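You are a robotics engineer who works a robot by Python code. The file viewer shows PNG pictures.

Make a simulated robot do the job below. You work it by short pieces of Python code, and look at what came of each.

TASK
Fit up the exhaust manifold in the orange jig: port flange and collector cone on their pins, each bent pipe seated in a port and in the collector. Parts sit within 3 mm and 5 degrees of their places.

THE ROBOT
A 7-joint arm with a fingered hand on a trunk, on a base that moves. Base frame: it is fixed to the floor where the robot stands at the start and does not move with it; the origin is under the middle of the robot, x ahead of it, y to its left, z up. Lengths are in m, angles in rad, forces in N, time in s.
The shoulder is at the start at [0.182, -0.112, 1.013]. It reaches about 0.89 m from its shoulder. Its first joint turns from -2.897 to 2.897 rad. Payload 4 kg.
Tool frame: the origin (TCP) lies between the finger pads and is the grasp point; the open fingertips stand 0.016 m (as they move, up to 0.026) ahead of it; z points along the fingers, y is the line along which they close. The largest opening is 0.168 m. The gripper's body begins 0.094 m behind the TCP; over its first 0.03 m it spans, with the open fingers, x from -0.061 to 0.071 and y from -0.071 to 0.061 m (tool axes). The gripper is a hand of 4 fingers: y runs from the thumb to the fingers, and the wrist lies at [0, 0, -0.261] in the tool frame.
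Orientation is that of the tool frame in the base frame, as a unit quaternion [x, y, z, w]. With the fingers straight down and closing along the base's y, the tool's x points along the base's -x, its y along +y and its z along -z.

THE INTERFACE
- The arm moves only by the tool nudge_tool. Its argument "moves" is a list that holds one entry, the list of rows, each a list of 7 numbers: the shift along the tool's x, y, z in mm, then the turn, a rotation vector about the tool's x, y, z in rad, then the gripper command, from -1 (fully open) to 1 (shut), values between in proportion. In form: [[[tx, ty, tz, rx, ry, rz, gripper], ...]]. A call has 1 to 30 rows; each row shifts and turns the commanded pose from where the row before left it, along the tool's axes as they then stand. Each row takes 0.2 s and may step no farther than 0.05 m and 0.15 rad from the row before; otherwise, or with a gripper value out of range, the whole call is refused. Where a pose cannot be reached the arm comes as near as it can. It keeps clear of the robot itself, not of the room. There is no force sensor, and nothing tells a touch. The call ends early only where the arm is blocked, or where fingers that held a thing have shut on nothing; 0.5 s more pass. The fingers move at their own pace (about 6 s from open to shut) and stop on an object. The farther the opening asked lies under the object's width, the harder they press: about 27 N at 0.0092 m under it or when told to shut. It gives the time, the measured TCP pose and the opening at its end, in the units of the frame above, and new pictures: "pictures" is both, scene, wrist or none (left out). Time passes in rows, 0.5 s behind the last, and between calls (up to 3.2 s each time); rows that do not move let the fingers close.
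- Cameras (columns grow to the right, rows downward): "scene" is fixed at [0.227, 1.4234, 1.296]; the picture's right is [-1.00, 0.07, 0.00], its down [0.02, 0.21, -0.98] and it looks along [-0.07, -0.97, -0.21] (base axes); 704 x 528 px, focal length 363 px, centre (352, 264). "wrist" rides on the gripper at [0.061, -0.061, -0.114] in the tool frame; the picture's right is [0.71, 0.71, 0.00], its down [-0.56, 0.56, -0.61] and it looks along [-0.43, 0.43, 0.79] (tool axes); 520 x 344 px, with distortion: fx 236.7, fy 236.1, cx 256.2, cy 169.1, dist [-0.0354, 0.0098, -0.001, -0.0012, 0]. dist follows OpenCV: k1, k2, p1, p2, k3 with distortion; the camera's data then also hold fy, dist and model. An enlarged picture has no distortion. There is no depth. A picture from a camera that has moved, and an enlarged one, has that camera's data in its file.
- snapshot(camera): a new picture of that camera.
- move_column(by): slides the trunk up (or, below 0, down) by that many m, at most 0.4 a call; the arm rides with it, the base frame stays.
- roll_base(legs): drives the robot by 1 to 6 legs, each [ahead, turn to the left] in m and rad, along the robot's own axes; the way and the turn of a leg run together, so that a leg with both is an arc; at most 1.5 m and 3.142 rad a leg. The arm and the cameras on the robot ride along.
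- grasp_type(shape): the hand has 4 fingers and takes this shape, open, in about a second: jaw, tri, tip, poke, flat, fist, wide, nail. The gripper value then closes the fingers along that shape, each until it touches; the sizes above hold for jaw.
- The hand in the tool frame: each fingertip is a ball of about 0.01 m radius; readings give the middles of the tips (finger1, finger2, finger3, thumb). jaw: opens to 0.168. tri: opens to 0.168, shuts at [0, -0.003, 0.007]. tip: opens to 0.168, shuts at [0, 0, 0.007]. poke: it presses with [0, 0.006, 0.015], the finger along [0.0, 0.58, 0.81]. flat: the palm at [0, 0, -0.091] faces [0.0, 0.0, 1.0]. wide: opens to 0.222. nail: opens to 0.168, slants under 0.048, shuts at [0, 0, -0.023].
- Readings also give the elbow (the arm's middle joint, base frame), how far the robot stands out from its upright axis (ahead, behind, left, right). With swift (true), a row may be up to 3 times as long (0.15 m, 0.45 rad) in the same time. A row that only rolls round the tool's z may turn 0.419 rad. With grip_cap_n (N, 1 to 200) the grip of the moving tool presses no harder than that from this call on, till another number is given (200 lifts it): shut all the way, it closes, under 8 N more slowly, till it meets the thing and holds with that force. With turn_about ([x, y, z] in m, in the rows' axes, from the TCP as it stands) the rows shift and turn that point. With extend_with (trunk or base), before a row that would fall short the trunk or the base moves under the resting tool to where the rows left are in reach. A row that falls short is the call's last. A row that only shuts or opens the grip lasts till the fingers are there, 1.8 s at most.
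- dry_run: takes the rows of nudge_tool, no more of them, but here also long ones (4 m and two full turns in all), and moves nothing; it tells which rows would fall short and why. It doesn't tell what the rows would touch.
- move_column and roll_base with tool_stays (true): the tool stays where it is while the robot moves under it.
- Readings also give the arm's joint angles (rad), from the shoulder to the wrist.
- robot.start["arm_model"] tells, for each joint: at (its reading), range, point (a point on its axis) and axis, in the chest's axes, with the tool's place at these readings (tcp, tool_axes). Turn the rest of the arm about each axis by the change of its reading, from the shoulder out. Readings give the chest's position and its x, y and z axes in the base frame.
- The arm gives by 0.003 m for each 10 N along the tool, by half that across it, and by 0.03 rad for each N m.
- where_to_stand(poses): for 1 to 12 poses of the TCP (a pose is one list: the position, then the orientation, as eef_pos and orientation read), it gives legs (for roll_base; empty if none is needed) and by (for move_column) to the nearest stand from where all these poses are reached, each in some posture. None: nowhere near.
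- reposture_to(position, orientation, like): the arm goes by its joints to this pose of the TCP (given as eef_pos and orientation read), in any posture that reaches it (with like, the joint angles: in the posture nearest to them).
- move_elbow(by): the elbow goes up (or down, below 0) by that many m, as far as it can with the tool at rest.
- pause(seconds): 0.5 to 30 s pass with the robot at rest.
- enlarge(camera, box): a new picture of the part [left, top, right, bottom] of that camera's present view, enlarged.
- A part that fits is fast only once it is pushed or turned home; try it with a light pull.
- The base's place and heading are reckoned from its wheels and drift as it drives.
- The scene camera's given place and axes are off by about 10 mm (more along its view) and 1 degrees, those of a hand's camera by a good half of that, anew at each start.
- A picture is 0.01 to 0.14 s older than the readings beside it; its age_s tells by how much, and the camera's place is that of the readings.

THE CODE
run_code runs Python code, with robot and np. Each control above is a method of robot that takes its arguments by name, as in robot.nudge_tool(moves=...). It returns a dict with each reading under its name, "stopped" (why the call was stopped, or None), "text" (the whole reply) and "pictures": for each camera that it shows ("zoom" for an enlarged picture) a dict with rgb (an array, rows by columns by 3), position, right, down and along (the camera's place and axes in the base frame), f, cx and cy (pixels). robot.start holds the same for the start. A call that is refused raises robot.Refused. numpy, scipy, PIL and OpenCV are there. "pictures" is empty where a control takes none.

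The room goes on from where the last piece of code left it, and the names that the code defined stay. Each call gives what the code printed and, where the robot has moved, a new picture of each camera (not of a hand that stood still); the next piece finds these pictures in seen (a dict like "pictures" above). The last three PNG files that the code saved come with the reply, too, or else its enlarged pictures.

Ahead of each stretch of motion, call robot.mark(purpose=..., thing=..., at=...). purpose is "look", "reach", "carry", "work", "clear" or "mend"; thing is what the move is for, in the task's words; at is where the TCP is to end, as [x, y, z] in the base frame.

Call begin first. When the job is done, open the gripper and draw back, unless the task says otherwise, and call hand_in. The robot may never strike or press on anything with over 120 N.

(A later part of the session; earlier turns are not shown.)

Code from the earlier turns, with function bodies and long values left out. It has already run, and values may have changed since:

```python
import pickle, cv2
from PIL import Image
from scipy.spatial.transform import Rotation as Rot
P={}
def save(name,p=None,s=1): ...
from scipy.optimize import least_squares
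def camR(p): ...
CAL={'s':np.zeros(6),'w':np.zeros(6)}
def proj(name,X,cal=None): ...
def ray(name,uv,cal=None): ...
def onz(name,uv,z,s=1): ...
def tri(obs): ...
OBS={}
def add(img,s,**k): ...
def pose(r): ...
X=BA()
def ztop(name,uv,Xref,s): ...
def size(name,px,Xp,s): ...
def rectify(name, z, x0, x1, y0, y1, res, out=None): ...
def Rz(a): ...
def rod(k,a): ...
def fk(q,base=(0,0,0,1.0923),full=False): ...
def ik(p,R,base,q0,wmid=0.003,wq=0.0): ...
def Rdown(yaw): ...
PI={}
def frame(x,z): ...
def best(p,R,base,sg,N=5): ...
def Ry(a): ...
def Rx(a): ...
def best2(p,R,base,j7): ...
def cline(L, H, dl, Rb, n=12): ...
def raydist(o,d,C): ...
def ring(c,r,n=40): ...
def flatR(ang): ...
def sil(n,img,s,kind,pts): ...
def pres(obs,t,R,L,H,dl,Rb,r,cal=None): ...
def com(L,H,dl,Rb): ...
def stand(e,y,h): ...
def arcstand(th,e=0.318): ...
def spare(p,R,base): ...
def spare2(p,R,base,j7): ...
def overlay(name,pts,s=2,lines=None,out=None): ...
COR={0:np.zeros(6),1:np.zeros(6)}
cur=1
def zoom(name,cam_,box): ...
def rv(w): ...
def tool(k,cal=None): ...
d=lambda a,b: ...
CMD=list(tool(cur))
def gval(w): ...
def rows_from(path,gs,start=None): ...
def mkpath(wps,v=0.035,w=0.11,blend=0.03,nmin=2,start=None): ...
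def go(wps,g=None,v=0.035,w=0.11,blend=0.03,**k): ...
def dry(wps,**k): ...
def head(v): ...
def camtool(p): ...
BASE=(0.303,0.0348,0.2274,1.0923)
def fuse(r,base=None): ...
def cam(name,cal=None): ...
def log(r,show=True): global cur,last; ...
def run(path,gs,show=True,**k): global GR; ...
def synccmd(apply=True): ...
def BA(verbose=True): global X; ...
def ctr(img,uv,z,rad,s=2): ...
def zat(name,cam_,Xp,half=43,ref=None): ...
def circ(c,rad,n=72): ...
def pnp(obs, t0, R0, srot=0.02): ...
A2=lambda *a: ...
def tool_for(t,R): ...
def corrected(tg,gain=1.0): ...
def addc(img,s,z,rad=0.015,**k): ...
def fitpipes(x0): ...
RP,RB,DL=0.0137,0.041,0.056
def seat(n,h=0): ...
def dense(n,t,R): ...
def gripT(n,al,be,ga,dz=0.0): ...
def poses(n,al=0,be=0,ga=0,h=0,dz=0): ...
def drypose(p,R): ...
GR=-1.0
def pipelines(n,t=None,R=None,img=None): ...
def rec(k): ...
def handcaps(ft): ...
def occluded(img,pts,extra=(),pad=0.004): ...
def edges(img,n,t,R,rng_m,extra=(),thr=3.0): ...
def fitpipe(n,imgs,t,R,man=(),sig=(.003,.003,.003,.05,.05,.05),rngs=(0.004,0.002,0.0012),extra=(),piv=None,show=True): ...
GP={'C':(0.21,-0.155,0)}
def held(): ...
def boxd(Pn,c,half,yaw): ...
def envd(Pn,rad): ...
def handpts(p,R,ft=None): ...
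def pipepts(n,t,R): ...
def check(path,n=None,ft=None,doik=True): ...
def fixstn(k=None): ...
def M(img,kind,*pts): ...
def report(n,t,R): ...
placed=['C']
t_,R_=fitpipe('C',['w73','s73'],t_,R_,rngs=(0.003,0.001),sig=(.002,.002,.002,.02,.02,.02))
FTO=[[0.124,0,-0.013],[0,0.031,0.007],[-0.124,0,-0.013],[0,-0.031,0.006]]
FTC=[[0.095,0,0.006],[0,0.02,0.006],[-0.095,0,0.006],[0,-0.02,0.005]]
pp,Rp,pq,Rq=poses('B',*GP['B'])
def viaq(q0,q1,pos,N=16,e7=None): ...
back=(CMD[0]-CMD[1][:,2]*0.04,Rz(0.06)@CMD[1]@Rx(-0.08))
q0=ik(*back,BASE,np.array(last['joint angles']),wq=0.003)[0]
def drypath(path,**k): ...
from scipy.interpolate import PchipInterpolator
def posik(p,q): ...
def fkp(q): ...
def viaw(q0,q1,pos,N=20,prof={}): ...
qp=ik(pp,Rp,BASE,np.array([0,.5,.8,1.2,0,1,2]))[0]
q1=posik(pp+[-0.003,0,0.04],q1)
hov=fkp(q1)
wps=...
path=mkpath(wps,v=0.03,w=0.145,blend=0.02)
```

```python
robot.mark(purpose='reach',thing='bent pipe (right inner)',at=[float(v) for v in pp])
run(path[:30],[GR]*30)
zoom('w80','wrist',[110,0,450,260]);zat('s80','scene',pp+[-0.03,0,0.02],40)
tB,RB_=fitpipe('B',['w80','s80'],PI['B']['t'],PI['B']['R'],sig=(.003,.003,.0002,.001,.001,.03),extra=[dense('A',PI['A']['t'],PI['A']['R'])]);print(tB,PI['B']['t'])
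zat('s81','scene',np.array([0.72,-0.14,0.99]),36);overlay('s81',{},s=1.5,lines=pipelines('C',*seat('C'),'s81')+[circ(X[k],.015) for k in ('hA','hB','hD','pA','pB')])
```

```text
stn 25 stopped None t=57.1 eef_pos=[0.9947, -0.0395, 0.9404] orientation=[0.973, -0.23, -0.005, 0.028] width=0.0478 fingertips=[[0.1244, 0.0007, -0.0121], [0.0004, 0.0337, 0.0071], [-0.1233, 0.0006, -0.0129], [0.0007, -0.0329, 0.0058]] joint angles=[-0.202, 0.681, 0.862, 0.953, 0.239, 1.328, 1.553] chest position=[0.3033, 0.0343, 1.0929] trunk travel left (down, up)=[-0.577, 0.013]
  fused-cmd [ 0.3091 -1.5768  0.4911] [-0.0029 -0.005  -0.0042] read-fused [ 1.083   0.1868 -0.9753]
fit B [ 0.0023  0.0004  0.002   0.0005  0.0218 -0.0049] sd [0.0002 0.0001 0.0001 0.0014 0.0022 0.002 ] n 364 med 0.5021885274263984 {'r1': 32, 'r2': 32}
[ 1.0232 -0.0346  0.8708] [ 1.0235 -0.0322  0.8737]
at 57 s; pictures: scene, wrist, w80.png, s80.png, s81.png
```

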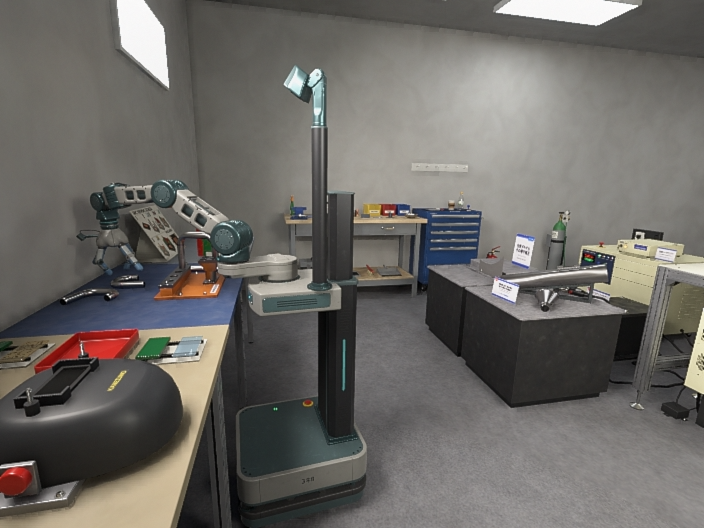

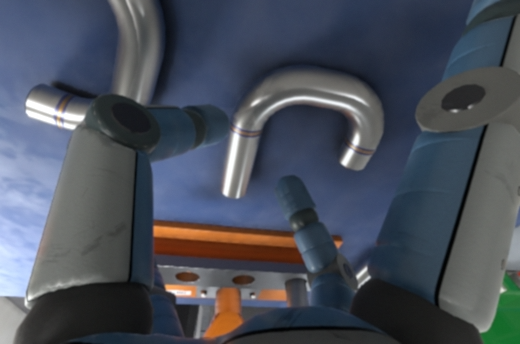

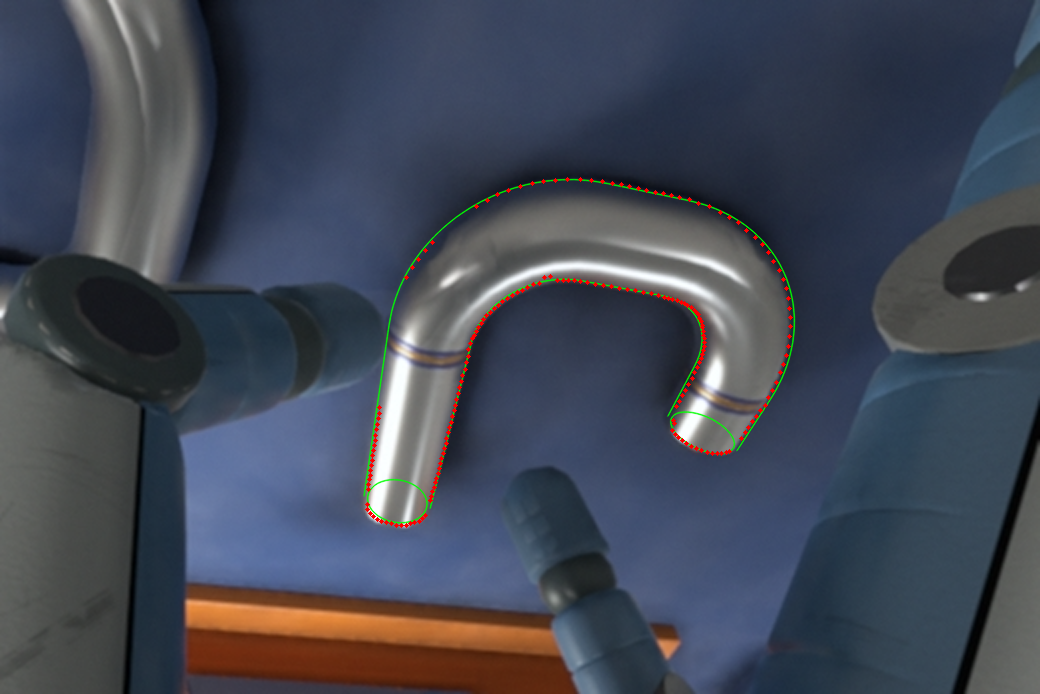

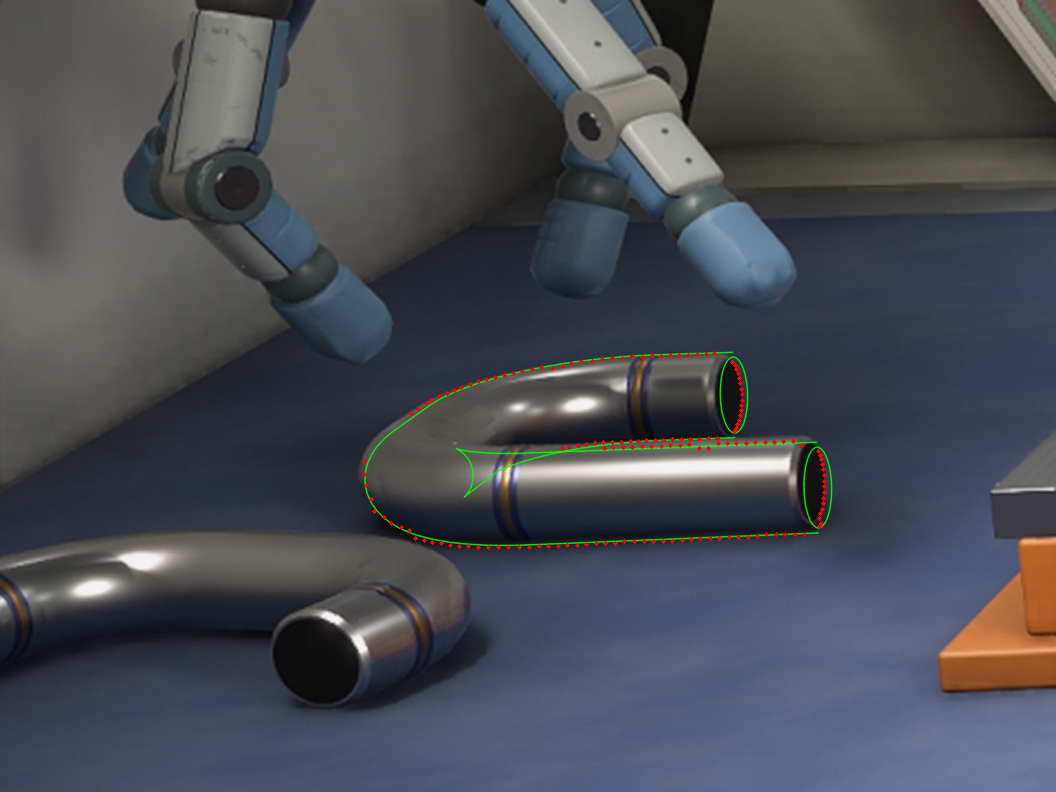

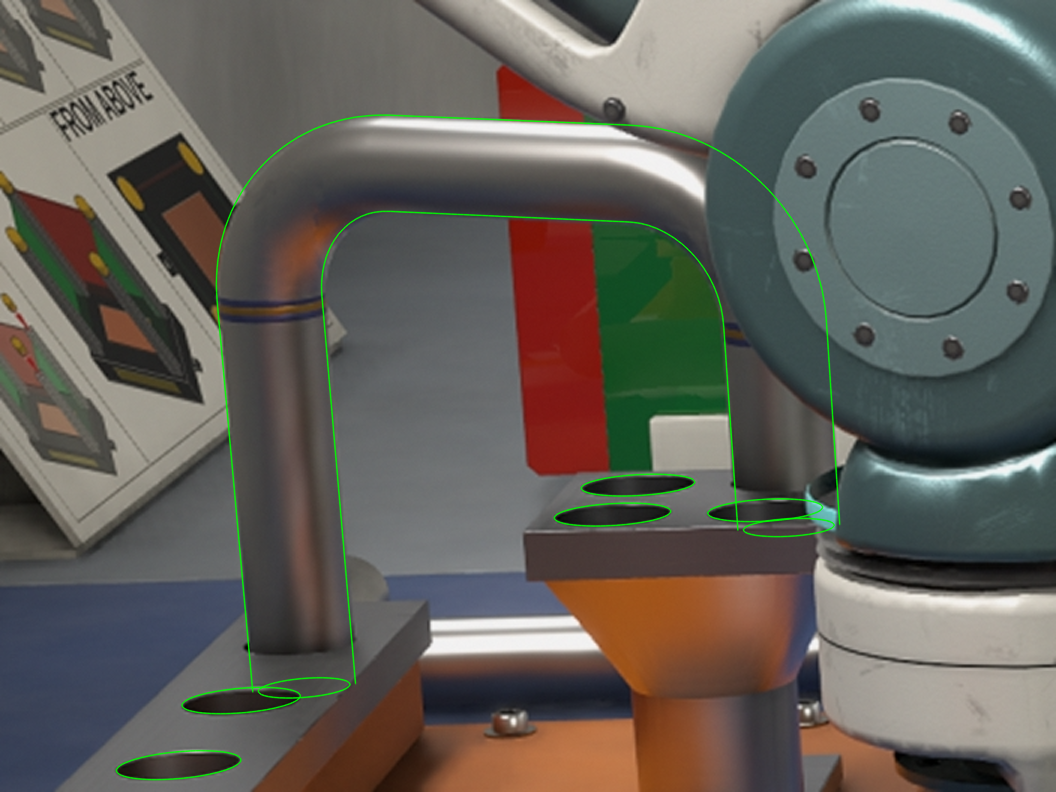

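```python
def pres(obs,t,R,L,H,dl,Rb,r,cal=None):
    C=cline(L,H,dl,Rb)@R.T+t;out=[];groups={}
    for img,k,uv in obs: groups.setdefault((img,k),[]).append(uv)
    for (img,k),uv in groups.items():
        uv=np.array(uv);p=P[img];o,Rc=cam(img,cal)
        D=np.c_[(uv[:,0]-p['cx'])/p['f'],(uv[:,1]-p['cy'])/p['f'],np.ones(len(uv))]@Rc.T;D/=np.linalg.norm(D,axis=1)[:,None]
        if k[0]=='e':
            E=(C[0] if k=='e1' else C[-1])-o;q=E-(D@E)[:,None]*D;out+=[q@Rc[:,0],q@Rc[:,1]];continue
        G=C if k=='s' else ring({'w1':[0,Rb,0],'w2':[L,Rb,0],'r1':[0,H-0.0005,0],'r2':[L,H-dl-0.0005,0]}[k],r-(0.0005 if k[0]=='r' else 0))@R.T+t
        W=G-o;Q=W[None]-(D@W.T)[:,:,None]*D[:,None];A=Q[:,:-1];B=Q[:,1:]-A
        tt=np.clip(-(A*B).sum(2)/((B*B).sum(2)+1e-15),0,1);out.append(np.linalg.norm(A+B*tt[...,None],axis=2).min(1)-(r if k=='s' else 0))
    return np.concatenate(out)
def fitpipe(n,imgs,t,R,man=(),sig=(.003,.003,.003,.05,.05,.05),rngs=(0.004,0.002,0.0012),extra=(),show=True,stn=True,zmin=None,sigL=1e-6):
    q=PI[n];x=np.r_[np.zeros(6),COR[cur],0,0];piv=np.array([q['cu'],0,0]);k=cur
    so=[(i,X[m],uv) for m in OBS for i,uv in OBS[m].items() if i[0]=='w' and P[i]['stn']==k];c0=np.zeros(6) if stn else COR[k].copy()
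    def ps(x): R2=R@rv(x[3:6]);return t+R@(piv+x[:3])-R2@piv,R2
    def f(x,obs):
        cal={**CAL,**COR,k:x[6:12]};e=pres(obs,*ps(x),q['L']+x[12],q['H']+x[13],DL,RB,RP,cal)/0.0004
        e=np.sign(e)*np.sqrt(np.log1p(e*e))*0.6 if len(obs)>len(man) else e
        return np.concatenate([e,x[:6]/np.array(sig),(x[6:12]-c0)/(np.array([.0008]*3+[.001]*3)*(1 if stn else 1e-3)),x[12:]/sigL]+[(proj(i,Xp,cal)-uv)/(P[i]['f']*0.0012) for i,Xp,uv in so])
    def solve(obs,x): return least_squares(f,x,args=(obs,),x_scale=0.001,max_nfev=40)
    if len(man): s=solve(list(man),x);x=s.x;obs=list(man)
    for rg in rngs:
        COR[k]=x[6:12]
        obs=list(man)*3+[o for i in imgs for o in edges(i,n,*ps(x),rg,extra) if (o[1]=='s' or (i[0]=='w' and zmin is None))]
        s=solve(obs,x);x=s.x
    COR[k]=x[6:12];sd=np.sqrt(np.diag(np.linalg.inv(s.jac.T@s.jac)))
    print('fit',n,x,'sd',sd[:6],'n',len(obs),'med',1000*np.median(abs(pres(obs,*ps(x),q['L']+x[12],q['H']+x[13],DL,RB,RP))))
    if show:
        for i in imgs:
            s_=2 if i[0]=='w' else 1.5
            overlay(i,{m:X[m] for m in X if m[:2] in('sc','fp','cp')},s=s_,lines=pipelines(n,*ps(x),i));im=np.array(Image.open(i+'.png'))
            for a,kk,uv in obs:
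                if a==i: cv2.circle(im,tuple(int(v) for v in uv*s_),2,(255,0,0),-1)
            Image.fromarray(im).save(i+'.png')
    return ps(x)
tB,RB_=fitpipe('B',['w80','s80'],PI['B']['t'],PI['B']['R'],sig=(.003,.003,.0001,.0005,.0005,.03),extra=[dense('A',PI['A']['t'],PI['A']['R'])],sigL=0.001);print(tB,PI['B']['t'])
```

```text
fit B [ 0.001  -0.0003  0.0001  0.     -0.0001  0.0007  0.0001  0.0012  0.0002 -0.     -0.     -0.     -0.0009 -0.0002] sd [0.0005 0.0003 0.0001 0.0005 0.0005 0.0032] n 336 med 0.23540177371488435
[ 1.024  -0.0332  0.8736] [ 1.0235 -0.0322  0.8737]
at 57 s; pictures: w80.png, s80.png
```

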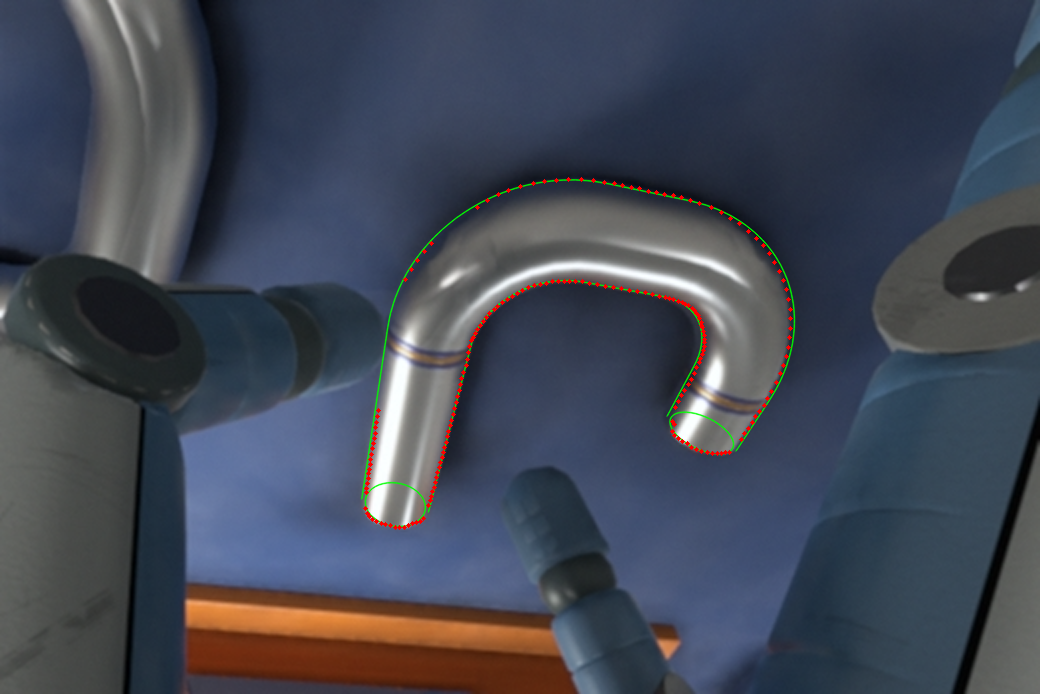

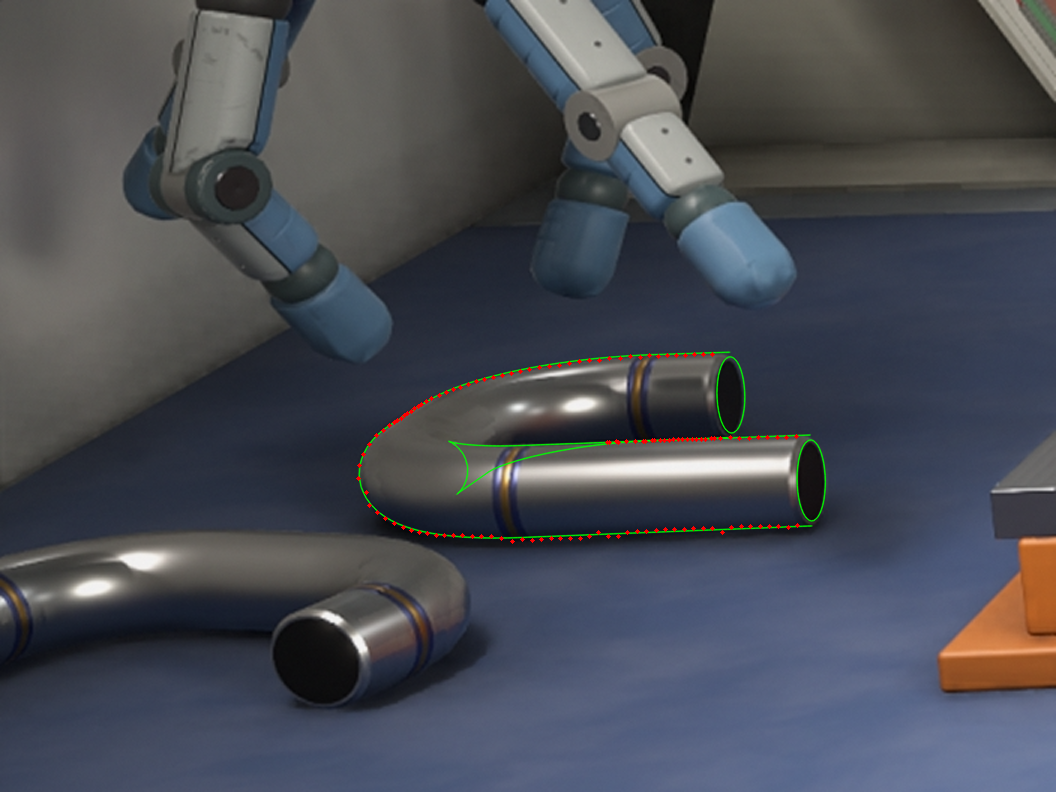

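```python
PI['B'].update(t=tB,R=RB_,L=0.1069)
pp,Rp,pq,Rq=poses('B',*GP['B'],dz=-0.0008)
qp=ik(pp,Rp,BASE,np.array([0,.5,.8,1.2,0,1,2]))[0]
q1=qp.copy();q1[5]-=0.035;q1[6]-=0.04;q1=posik(pp+[-0.001,0,0.03],q1);hov=fkp(q1)
path=mkpath([hov,(pp,Rp)],v=0.014,w=0.12,blend=0.005);check(path);r=robot.dry_run(moves=[rows_from(path,[GR]*len(path))]);print(r['text'])
if 'every row is in reach' in r['text']:
    run(path,[GR]*len(path))
    p,R=tool(cur);print((p-pp)*1000,p+np.array(last['fingertips'])@R.T)
    zoom('w82','wrist',[110,30,450,290])
    fitpipe('B',['w82'],tB,RB_,sig=[1e-5]*6,rngs=(0.003,0.0012));print((tool(cur)[0]-pp)*1000)
```

```text
0 [ 0.996 -0.039  0.935] [-0.16  0.64  0.88  0.94  0.22  1.34  1.59] 0.0 hand (0.0394, 'B') pipe 
1 [ 1.002 -0.042  0.924] [-0.11  0.58  0.93  0.89  0.18  1.37  1.65] 0.0 hand (0.0303, 'B') pipe 
2 [ 1.009 -0.044  0.912] [-0.04  0.51  0.99  0.83  0.12  1.4   1.73] 0.0 hand (0.0217, 'B') pipe 
3 [ 1.011 -0.045  0.898] [0.01 0.45 1.03 0.8  0.1  1.41 1.78] 0.0 hand (0.0138, 'B') pipe 
4 [ 1.011 -0.045  0.886] [0.05 0.4  1.06 0.78 0.1  1.41 1.81] 0.0 hand (0.0086, 'table') pipe 
5 [ 1.012 -0.045  0.879] [0.08 0.36 1.08 0.78 0.09 1.41 1.84] 0.0 hand (0.0021, 'table') pipe 
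every row is in reach
fingertips at the last pose, as now bent (base frame): [[1.117, -0.113, 0.877], [0.993, -0.074, 0.874], [0.91, 0.021, 0.906], [1.029, -0.018, 0.872]]
stn 26 stopped None t=58.6 eef_pos=[1.0102, -0.0457, 0.8801] orientation=[0.958, -0.28, -0.061, 0.011] width=0.0478 fingertips=[[0.1244, 0.0007, -0.0121], [0.0004, 0.0337, 0.0071], [-0.1233, 0.0006, -0.0129], [0.0007, -0.0329, 0.0058]] joint angles=[-0.021, 0.487, 1.131, 0.682, 0.141, 1.45, 1.759] chest position=[0.3019, 0.0349, 1.0919] trunk travel left (down, up)=[-0.577, 0.013]
  fused-cmd [-0.5336 -0.4298  0.0376] [-0.0005 -0.0047  0.0015] read-fused [-0.7845 -0.5246  0.7768]
[-0.5336 -0.4298  0.0376] [[ 1.1162 -0.1126  0.8776]
 [ 0.9925 -0.0737  0.8741]
 [ 0.9091  0.0203  0.9058]
 [ 1.0284 -0.0177  0.8717]]
fit B [-0.      0.      0.      0.      0.      0.      0.0004 -0.0003  0.0004  0.0001  0.0002  0.0003 -0.     -0.    ] sd [0. 0. 0. 0. 0. 0.] n 168 med 0.22495130622958312
[-0.1222 -0.7489  0.4097]
at 59 s; pictures: scene, wrist, w82.png
```

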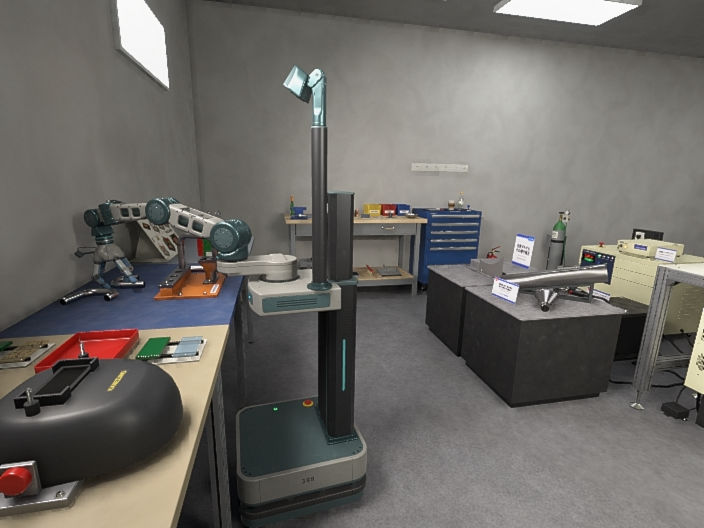

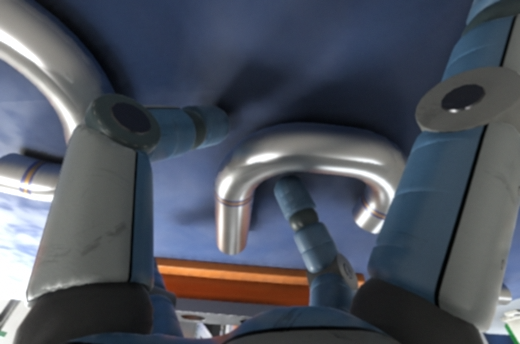

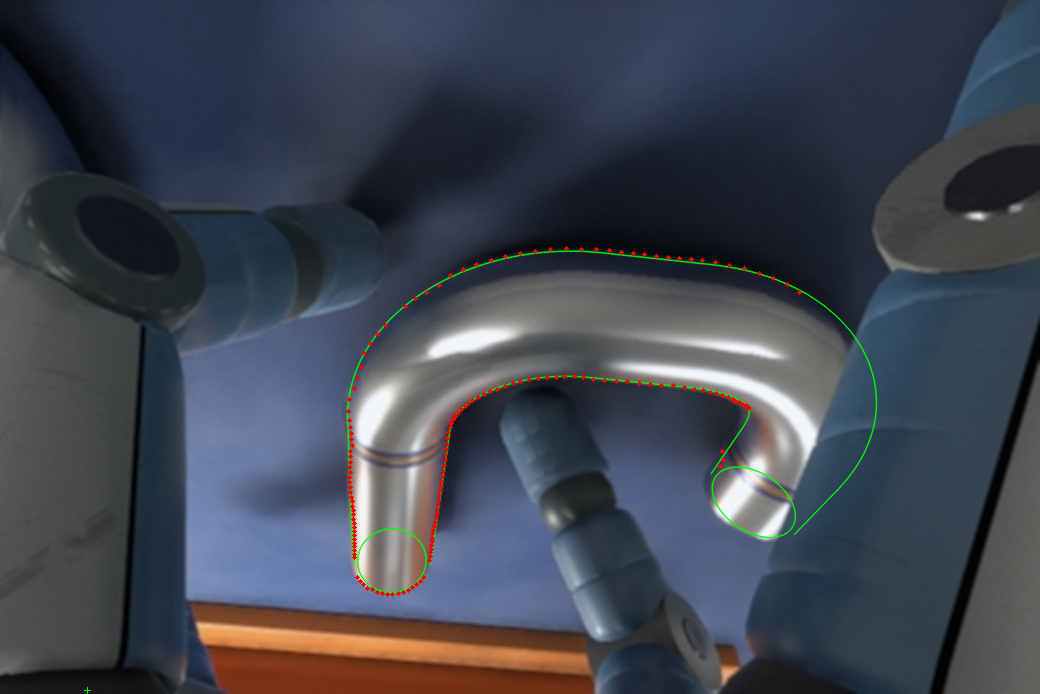

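```python
run([tuple(CMD)],[gval(0.016)])
p,R=tool(cur);HT=(R.T@(PI['B']['t']-p),R.T@PI['B']['R']);ontable=['A','D']
ts,Rs=seat('B',0.032);hov=tool_for(ts-Rs[:,2]*0.025,Rs)
q0=np.array(last['joint angles']);qa=q0.copy();qa[5]-=0.13;qa=posik(CMD[0]+[-0.006,0,0.045],qa);lift=fkp(qa)
q1,e,m=ik(*hov,BASE,np.array([-1.3,1.5,.7,2,1.3,0,-2.6]));print(qa,q1,e,m)
wps=[lift]+viaw(qa,q1,[(0,lift[0]),(0.2,np.array([0.97,-0.035,0.985])),(0.5,np.array([0.91,-0.02,1.045])),(0.8,np.array([0.83,-0.04,1.075])),(1,hov[0])],prof={6:([0,.9,1],[0,.97,1])})+[hov]
path=mkpath(wps,v=0.024,w=0.14,blend=0.02);check(path,'B')
```

```text
stn 27 stopped None t=59.9 eef_pos=[1.0104, -0.0456, 0.8782] orientation=[0.958, -0.279, -0.06, 0.011] width=0.028 fingertips=[[0.1103, -0.0005, -0.0024], [0.0002, 0.0193, 0.0056], [-0.1114, 0.0, -0.0021], [-0.0004, -0.0196, 0.0053]] joint angles=[-0.021, 0.489, 1.129, 0.686, 0.145, 1.447, 1.758] chest position=[0.3024, 0.0347, 1.0918] trunk travel left (down, up)=[-0.577, 0.013]
  fused-cmd [-0.8372 -1.5995 -0.4071] [-0.0017 -0.0056 -0.0016] read-fused [-0.2808  0.7451 -0.6784]
[-0.0267  0.4858  0.886   0.9693  0.145   1.317   1.758 ] [-1.1623  1.2563  0.6944  2.1475  1.4078 -0.117  -2.7583] 4.392362088931501e-05 0.058322806437455466
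0 [ 1.01  -0.045  0.89 ] [-0.02  0.48  1.07  0.76  0.14  1.42  1.76] 0.0 hand (0.0128, 'table') pipe (0.0096, 'table')
1 [ 1.007 -0.045  0.911] [-0.06  0.53  0.97  0.86  0.15  1.36  1.74] 0.0 hand (0.0331, 'wall') pipe (0.0264, 'table')
2 [ 1.003 -0.044  0.929] [-0.09  0.56  0.88  0.97  0.18  1.31  1.65] 0.0 hand (0.0421, 'wall') pipe (0.041, 'table')
3 [ 0.997 -0.042  0.941] [-0.11  0.57  0.8   1.07  0.22  1.25  1.5 ] 0.0 hand (0.0533, 'wall') pipe (0.0514, 'table')
4 [ 0.991 -0.041  0.952] [-0.13  0.57  0.73  1.16  0.26  1.2   1.34] 0.0 hand (0.0551, 'wall') pipe (0.0619, 'table')
5 [ 0.985 -0.039  0.962] [-0.14  0.57  0.66  1.24  0.3   1.15  1.19] 0.0 hand (0.0566, 'wall') pipe (0.0728, 'table')
6 [ 0.979 -0.037  0.971] [-0.16  0.57  0.6   1.32  0.33  1.09  1.04] 0.0 hand (0.0601, 'wall') pipe (0.084, 'table')
7 [ 0.974 -0.036  0.98 ] [-0.17  0.56  0.54  1.38  0.38  1.05  0.89] 0.0 hand (0.0655, 'wall') pipe (0.0908, 'flange')
8 [ 0.968 -0.034  0.988] [-0.19  0.55  0.49  1.45  0.41  1.    0.75] 0.0 hand (0.0727, 'wall') pipe (0.0961, 'setC')
9 [ 0.962 -0.033  0.995] [-0.2   0.54  0.44  1.51  0.45  0.95  0.61] 0.0 hand (0.0817, 'wall') pipe (0.0971, 'setC')
10 [ 0.956 -0.031  1.002] [-0.22  0.53  0.4   1.56  0.5   0.91  0.47] 0.0 hand (0.0759, 'setC') pipe (0.1004, 'setC')
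11 [ 0.951 -0.029  1.009] [-0.23  0.52  0.36  1.61  0.54  0.87  0.34] 0.0 hand (0.0714, 'setC') pipe (0.1057, 'setC')
12 [ 0.945 -0.027  1.015] [-0.25  0.51  0.33  1.66  0.58  0.83  0.2 ] 0.0 hand (0.0707, 'setC') pipe (0.1083, 'wall')
13 [ 0.94  -0.025  1.021] [-0.27  0.5   0.3   1.7   0.62  0.79  0.07] 0.0 hand (0.0737, 'setC') pipe (0.1097, 'wall')
14 [ 0.934 -0.024  1.027] [-0.28  0.49  0.27  1.74  0.66  0.75 -0.07] 0.0 hand (0.0802, 'setC') pipe (0.1104, 'wall')
15 [ 0.928 -0.022  1.032] [-0.3   0.48  0.25  1.78  0.7   0.71 -0.2 ] 0.0 hand (0.0894, 'setC') pipe (0.1117, 'wall')
16 [ 0.922 -0.021  1.036] [-0.33  0.48  0.23  1.82  0.74  0.68 -0.33] 0.0 hand (0.092, 'A') pipe (0.1151, 'wall')
17 [ 0.916 -0.02   1.041] [-0.35  0.47  0.21  1.85  0.78  0.64 -0.46] 0.0 hand (0.0902, 'A') pipe (0.1204, 'wall')
18 [ 0.91  -0.02   1.045] [-0.37  0.48  0.2   1.88  0.82  0.61 -0.58] 0.0 hand (0.0923, 'A') pipe (0.1239, 'A')
19 [ 0.904 -0.02   1.048] [-0.4   0.49  0.19  1.91  0.86  0.57 -0.71] 0.0 hand (0.0985, 'A') pipe (0.1208, 'A')
20 [ 0.898 -0.021  1.052] [-0.43  0.5   0.19  1.94  0.89  0.54 -0.84] 0.0 hand (0.0934, 'flange') pipe (0.1177, 'A')
21 [ 0.891 -0.022  1.056] [-0.47  0.53  0.19  1.95  0.93  0.5  -0.97] 0.0 hand (0.0787, 'flange') pipe (0.1147, 'A')
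22 [ 0.885 -0.023  1.059] [-0.51  0.56  0.18  1.98  0.96  0.47 -1.09] 0.0 hand (0.068, 'flange') pipe (0.1124, 'A')
23 [ 0.878 -0.025  1.062] [-0.55  0.59  0.19  1.99  0.99  0.43 -1.22] 0.0 hand (0.0631, 'flange') pipe (0.1108, 'A')
24 [ 0.871 -0.027  1.065] [-0.6   0.64  0.2   2.01  1.01  0.4  -1.35] 0.0 hand (0.0648, 'flange') pipe (0.1062, 'flange')
25 [ 0.865 -0.029  1.068] [-0.64  0.68  0.21  2.02  1.04  0.36 -1.47] 0.0 hand (0.0717, 'flange') pipe (0.0954, 'flange')
26 [ 0.858 -0.031  1.07 ] [-0.69  0.73  0.23  2.03  1.06  0.32 -1.59] 0.0 hand (0.08, 'flange') pipe (0.0849, 'flange')
27 [ 0.851 -0.033  1.072] [-0.74  0.78  0.25  2.03  1.09  0.29 -1.72] 0.0 hand (0.0732, 'cone') pipe (0.0751, 'flange')
28 [ 0.845 -0.035  1.073] [-0.79  0.83  0.27  2.04  1.11  0.25 -1.83] 0.0 hand (0.0675, 'cone') pipe (0.0665, 'flange')
29 [ 0.838 -0.037  1.074] [-0.84  0.88  0.3   2.04  1.14  0.22 -1.95] 0.0 hand (0.0688, 'cone') pipe (0.0592, 'flange')
30 [ 0.832 -0.039  1.075] [-0.88  0.93  0.32  2.05  1.16  0.19 -2.06] 0.0 hand (0.0626, 'setC') pipe (0.0509, 'flange')
31 [ 0.826 -0.042  1.074] [-0.92  0.96  0.35  2.05  1.19  0.16 -2.17] 0.0 hand (0.0526, 'setC') pipe (0.0472, 'flange')
32 [ 0.82  -0.044  1.073] [-0.95  1.    0.38  2.06  1.21  0.13 -2.28] 0.0 hand (0.0465, 'setC') pipe (0.0484, 'flange')
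33 [ 0.814 -0.046  1.071] [-0.98  1.03  0.41  2.08  1.23  0.1  -2.38] 0.0 hand (0.0446, 'setC') pipe (0.0496, 'cone')
34 [ 0.808 -0.049  1.068] [-1.    1.05  0.44  2.09  1.26  0.07 -2.48] 0.0 hand (0.0465, 'setC') pipe (0.0378, 'cone')
35 [ 0.802 -0.052  1.064] [-1.02  1.07  0.47  2.11  1.28  0.04 -2.57] 0.0 hand (0.0503, 'setC') pipe (0.0264, 'cone')
36 [ 0.793 -0.057  1.058] [-1.04  1.1   0.52  2.13  1.32 -0.   -2.63] 0.0 hand (0.0533, 'setC') pipe (0.0111, 'cone')
37 [ 0.783 -0.062  1.049] [-1.07  1.14  0.59  2.16  1.36 -0.05 -2.67] 0.0 hand (0.0531, 'cone') pipe (0.0122, 'cone')
38 [ 0.774 -0.067  1.041] [-1.1   1.18  0.65  2.18  1.39 -0.09 -2.71] 0.0 hand (0.0383, 'cone') pipe (0.0162, 'cone')
39 [ 0.77  -0.07   1.037] [-1.12  1.21  0.68  2.18  1.41 -0.11 -2.73] 0.0 hand (0.0316, 'cone') pipe (0.0167, 'setC')
at 60 s; pictures: scene, wrist
```

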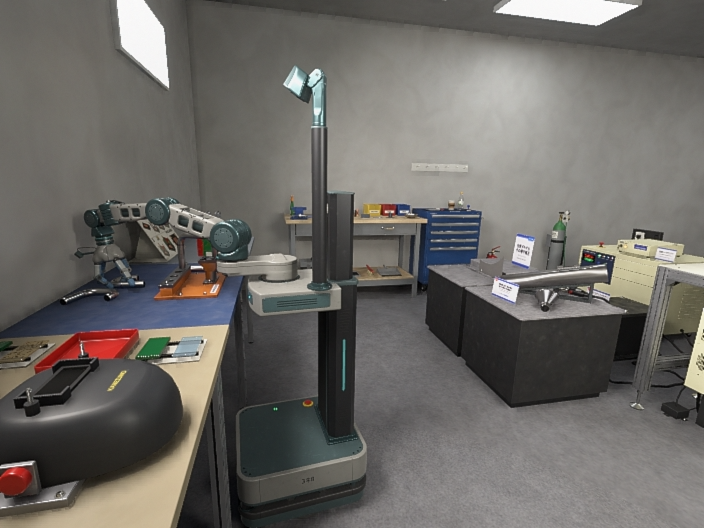

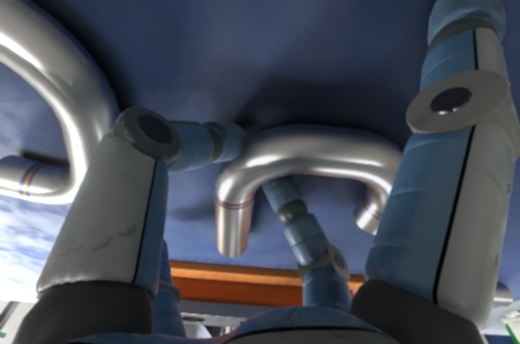

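```python
robot.mark(purpose='carry',thing='bent pipe (right inner)',at=[float(v) for v in pq])
wps=[lift]+viaw(qa,q1,[(0,lift[0]),(0.2,np.array([0.97,-0.035,0.985])),(0.5,np.array([0.91,-0.02,1.045])),(0.8,np.array([0.83,-0.04,1.078])),(0.93,hov[0]+[0.025,0.012,0.027]),(1,hov[0])],prof={6:([0,.9,1],[0,.98,1])})+[hov]
path=mkpath(wps[:7],v=0.02,w=0.14,blend=0.015)
def ok(path):
    r=robot.dry_run(moves=[rows_from(path,[GR]*len(path))]);print(len(path),r['text'].split('fingertips')[0]);return 'every row is in reach' in r['text']
if ok(path):
    run(path,[GR]*len(path))
    zoom('w83','wrist',[160,80,440,290]);zat('s83','scene',CMD[0],40)
    t_,R_=fitpipe('B',['w83','s83'],*held())
    path=mkpath(wps[7:],v=0.024,w=0.14,blend=0.015);check(path[-10:],'B',doik=False);ok(path)
```

```text
13 every row is in reach

stn 28 stopped None t=62.9 eef_pos=[0.9498, -0.0297, 1.0085] orientation=[0.917, 0.345, 0.031, 0.196] width=0.0278 fingertips=[[0.0964, 0.0005, 0.0045], [0.0002, 0.0193, 0.0056], [-0.0975, -0.0003, 0.0044], [-0.0004, -0.0196, 0.0053]] joint angles=[-0.408, 0.759, 0.433, 1.506, 0.52, 0.888, 0.272] chest position=[0.3024, 0.0349, 1.0919] trunk travel left (down, up)=[-0.577, 0.013]
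  fused-cmd [-0.6037 -0.6883  0.8229] [-0.0007 -0.0036  0.0017] read-fused [-0.7919 -0.0922 -0.5903]
fit B [-0.0005 -0.0001  0.0014  0.0068 -0.0522 -0.0057 -0.0006  0.0001 -0.0021  0.0001 -0.     -0.0001 -0.      0.    ] sd [0.0005 0.0007 0.0005 0.0039 0.0033 0.0036] n 238 med 0.14605410522701076
0 [ 0.833 -0.039  1.078] [-0.41  0.76  0.43  1.51  0.52  0.89  0.27] 0 hand (0.0626, 'setC') pipe (0.0534, 'flange')
1 [ 0.827 -0.041  1.077] [-0.41  0.76  0.43  1.51  0.52  0.89  0.27] 0 hand (0.054, 'setC') pipe (0.0508, 'flange')
2 [ 0.822 -0.044  1.076] [-0.41  0.76  0.43  1.51  0.52  0.89  0.27] 0 hand (0.0486, 'setC') pipe (0.0524, 'flange')
3 [ 0.816 -0.046  1.075] [-0.41  0.76  0.43  1.51  0.52  0.89  0.27] 0 hand (0.0467, 'setC') pipe (0.0529, 'cone')
4 [ 0.811 -0.049  1.073] [-0.41  0.76  0.43  1.51  0.52  0.89  0.27] 0 hand (0.0478, 'setC') pipe (0.0424, 'cone')
5 [ 0.805 -0.052  1.07 ] [-0.41  0.76  0.43  1.51  0.52  0.89  0.27] 0 hand (0.051, 'setC') pipe (0.031, 'cone')
6 [ 0.797 -0.057  1.064] [-0.41  0.76  0.43  1.51  0.52  0.89  0.27] 0 hand (0.0526, 'setC') pipe (0.0185, 'cone')
7 [ 0.785 -0.063  1.055] [-0.41  0.76  0.43  1.51  0.52  0.89  0.27] 0 hand (0.051, 'setC') pipe (0.0178, 'cone')
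8 [ 0.775 -0.068  1.043] [-0.41  0.76  0.43  1.51  0.52  0.89  0.27] 0 hand (0.0399, 'cone') pipe (0.0182, 'cone')
9 [ 0.77  -0.07   1.037] [-0.41  0.76  0.43  1.51  0.52  0.89  0.27] 0 hand (0.0316, 'cone') pipe (0.0167, 'setC')
29 every row is in reach
at 63 s; pictures: scene, wrist, w83.png, s83.png
```

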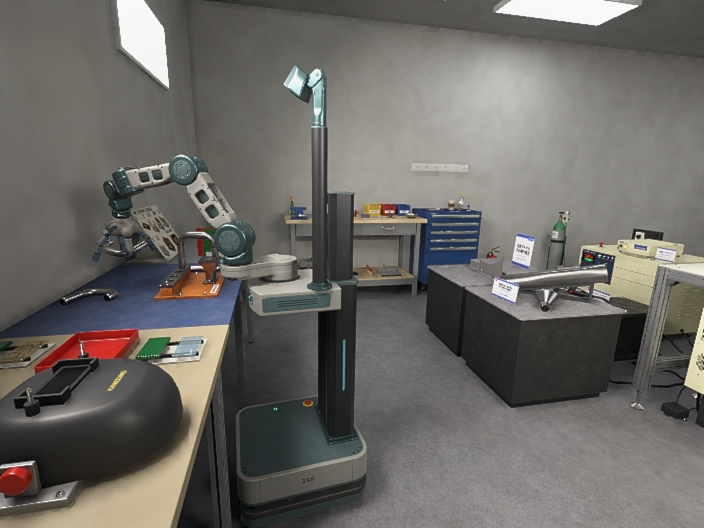

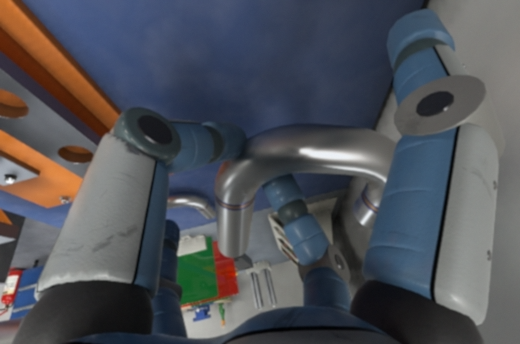

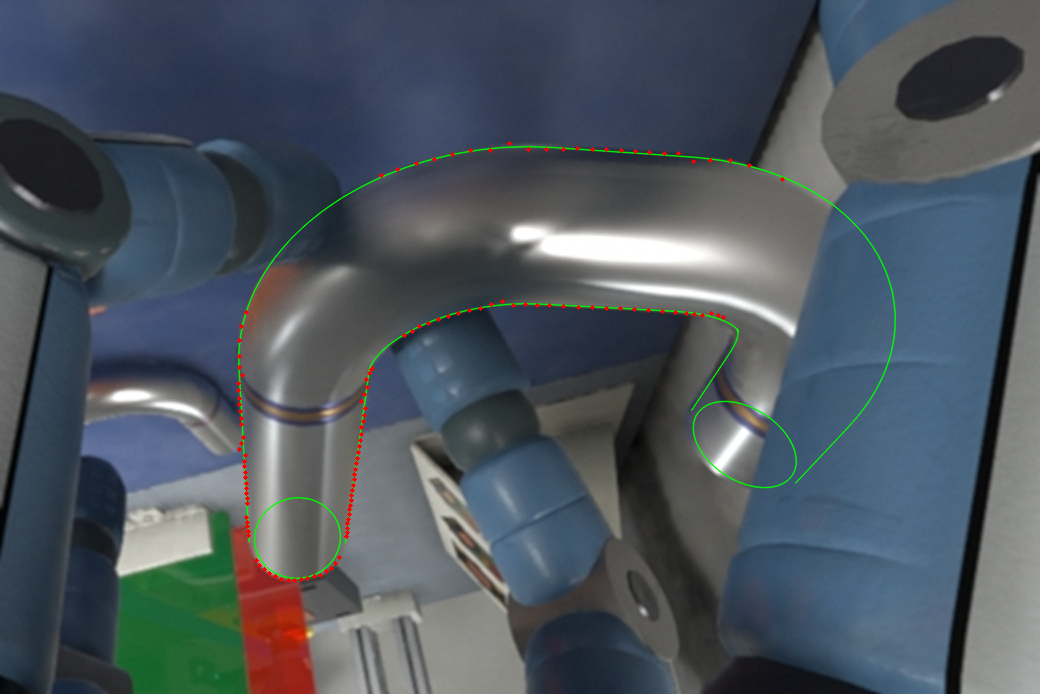

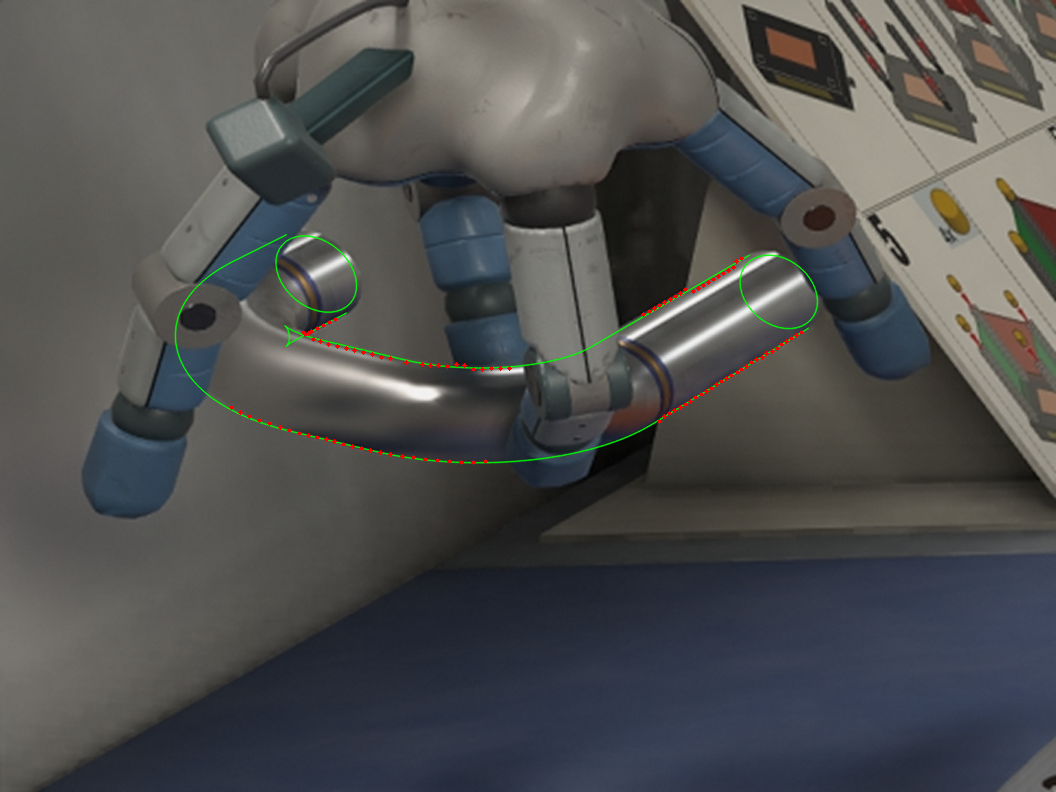

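```python
run(path,[GR]*len(path))
def setpipes(): return [dense(n,*seat(n)) for n in placed]
zoom('w84','wrist',[160,80,440,300]);zat('s84','scene',np.array([0.73,-0.1,0.98]),36)
t_,R_=fitpipe('B',['w84','s84'],*held());report('B',t_,R_)
zoom('w85','wrist',[0,0,520,344]);overlay('w85',X,lines=[circ(X[k],.015) for k in ('hA','hB','hD','pA','pB')]+pipelines('C',*seat('C'),'w85'))
```

```text
stn 29 stopped None t=69.2 eef_pos=[0.7701, -0.071, 1.0378] orientation=[0.41, -0.626, 0.636, 0.19] width=0.0279 fingertips=[[0.0964, 0.0005, 0.0045], [0.0002, 0.0193, 0.0056], [-0.0975, -0.0003, 0.0044], [-0.0004, -0.0196, 0.0053]] joint angles=[-0.761, 0.717, 0.611, 2.459, 1.45, -0.012, -2.513] chest position=[0.3015, 0.0369, 1.091] trunk travel left (down, up)=[-0.577, 0.013]
  fused-cmd [ 0.788  -0.5783  1.3271] [-0.0002  0.0004 -0.0027] read-fused [-0.1886 -0.4139 -0.237 ]
fit B [-0.0011  0.0029 -0.0013  0.0249 -0.0364 -0.0051  0.0011  0.0005 -0.0017 -0.      0.0001 -0.0001 -0.     -0.    ] sd [0.0002 0.0003 0.001  0.0046 0.0101 0.0029] n 223 med 0.23790669090341734
long end off [-5.3397 23.4513 30.2079] short end off [-4.4271 21.429  30.8245] rot(pipe axes) [ 0.025  -0.0337 -0.0055]
at 69 s; pictures: scene, wrist, w84.png, s84.png, w85.png
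```

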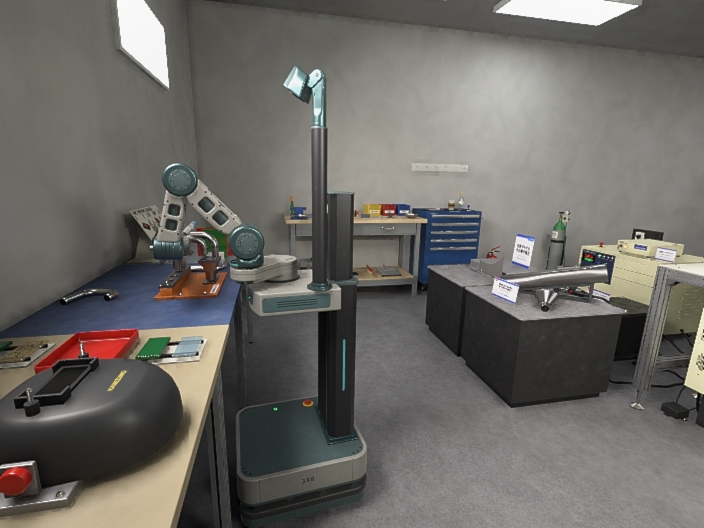

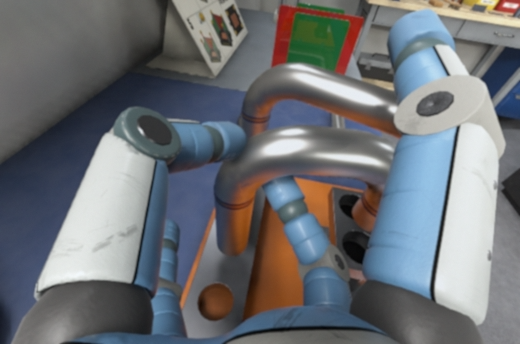

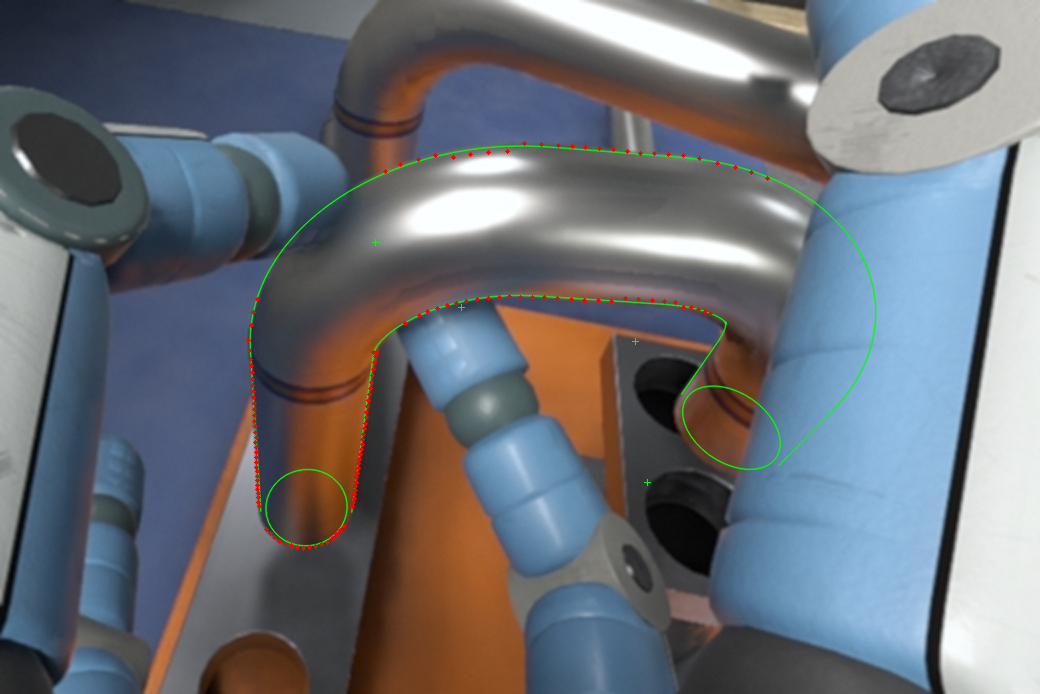

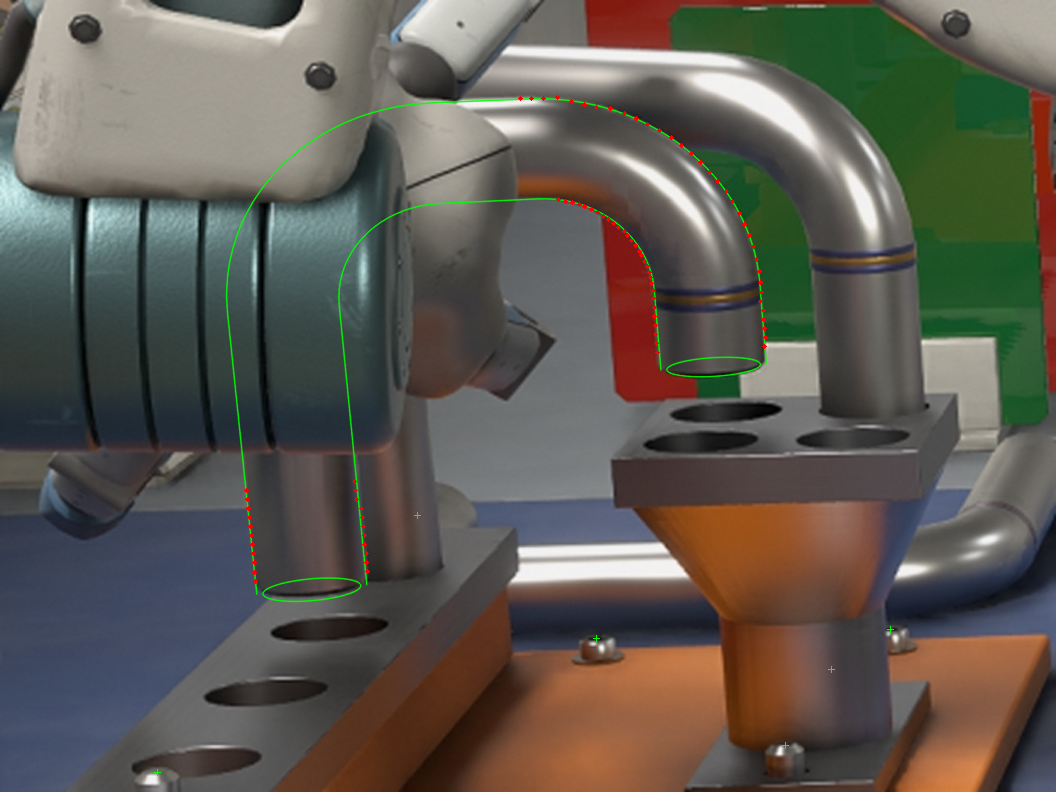

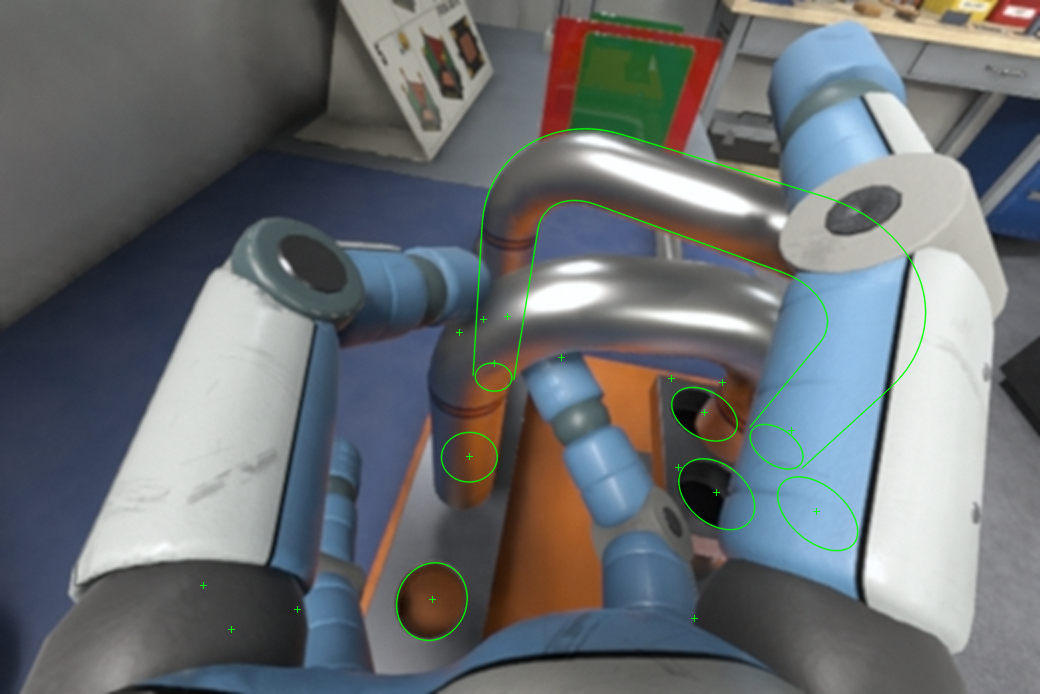

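```python
zoom('w86','wrist',[315,170,405,270]);zoom('w87','wrist',[170,195,270,330])
overlay('w86',{},lines=[circ(X[k],.015) for k in ('hA','hB')]+pipelines('B',t_,R_,'w86')[3:]);save('w87',s=2)
```

```text
at 69 s; pictures: w86.png, w87.png
```

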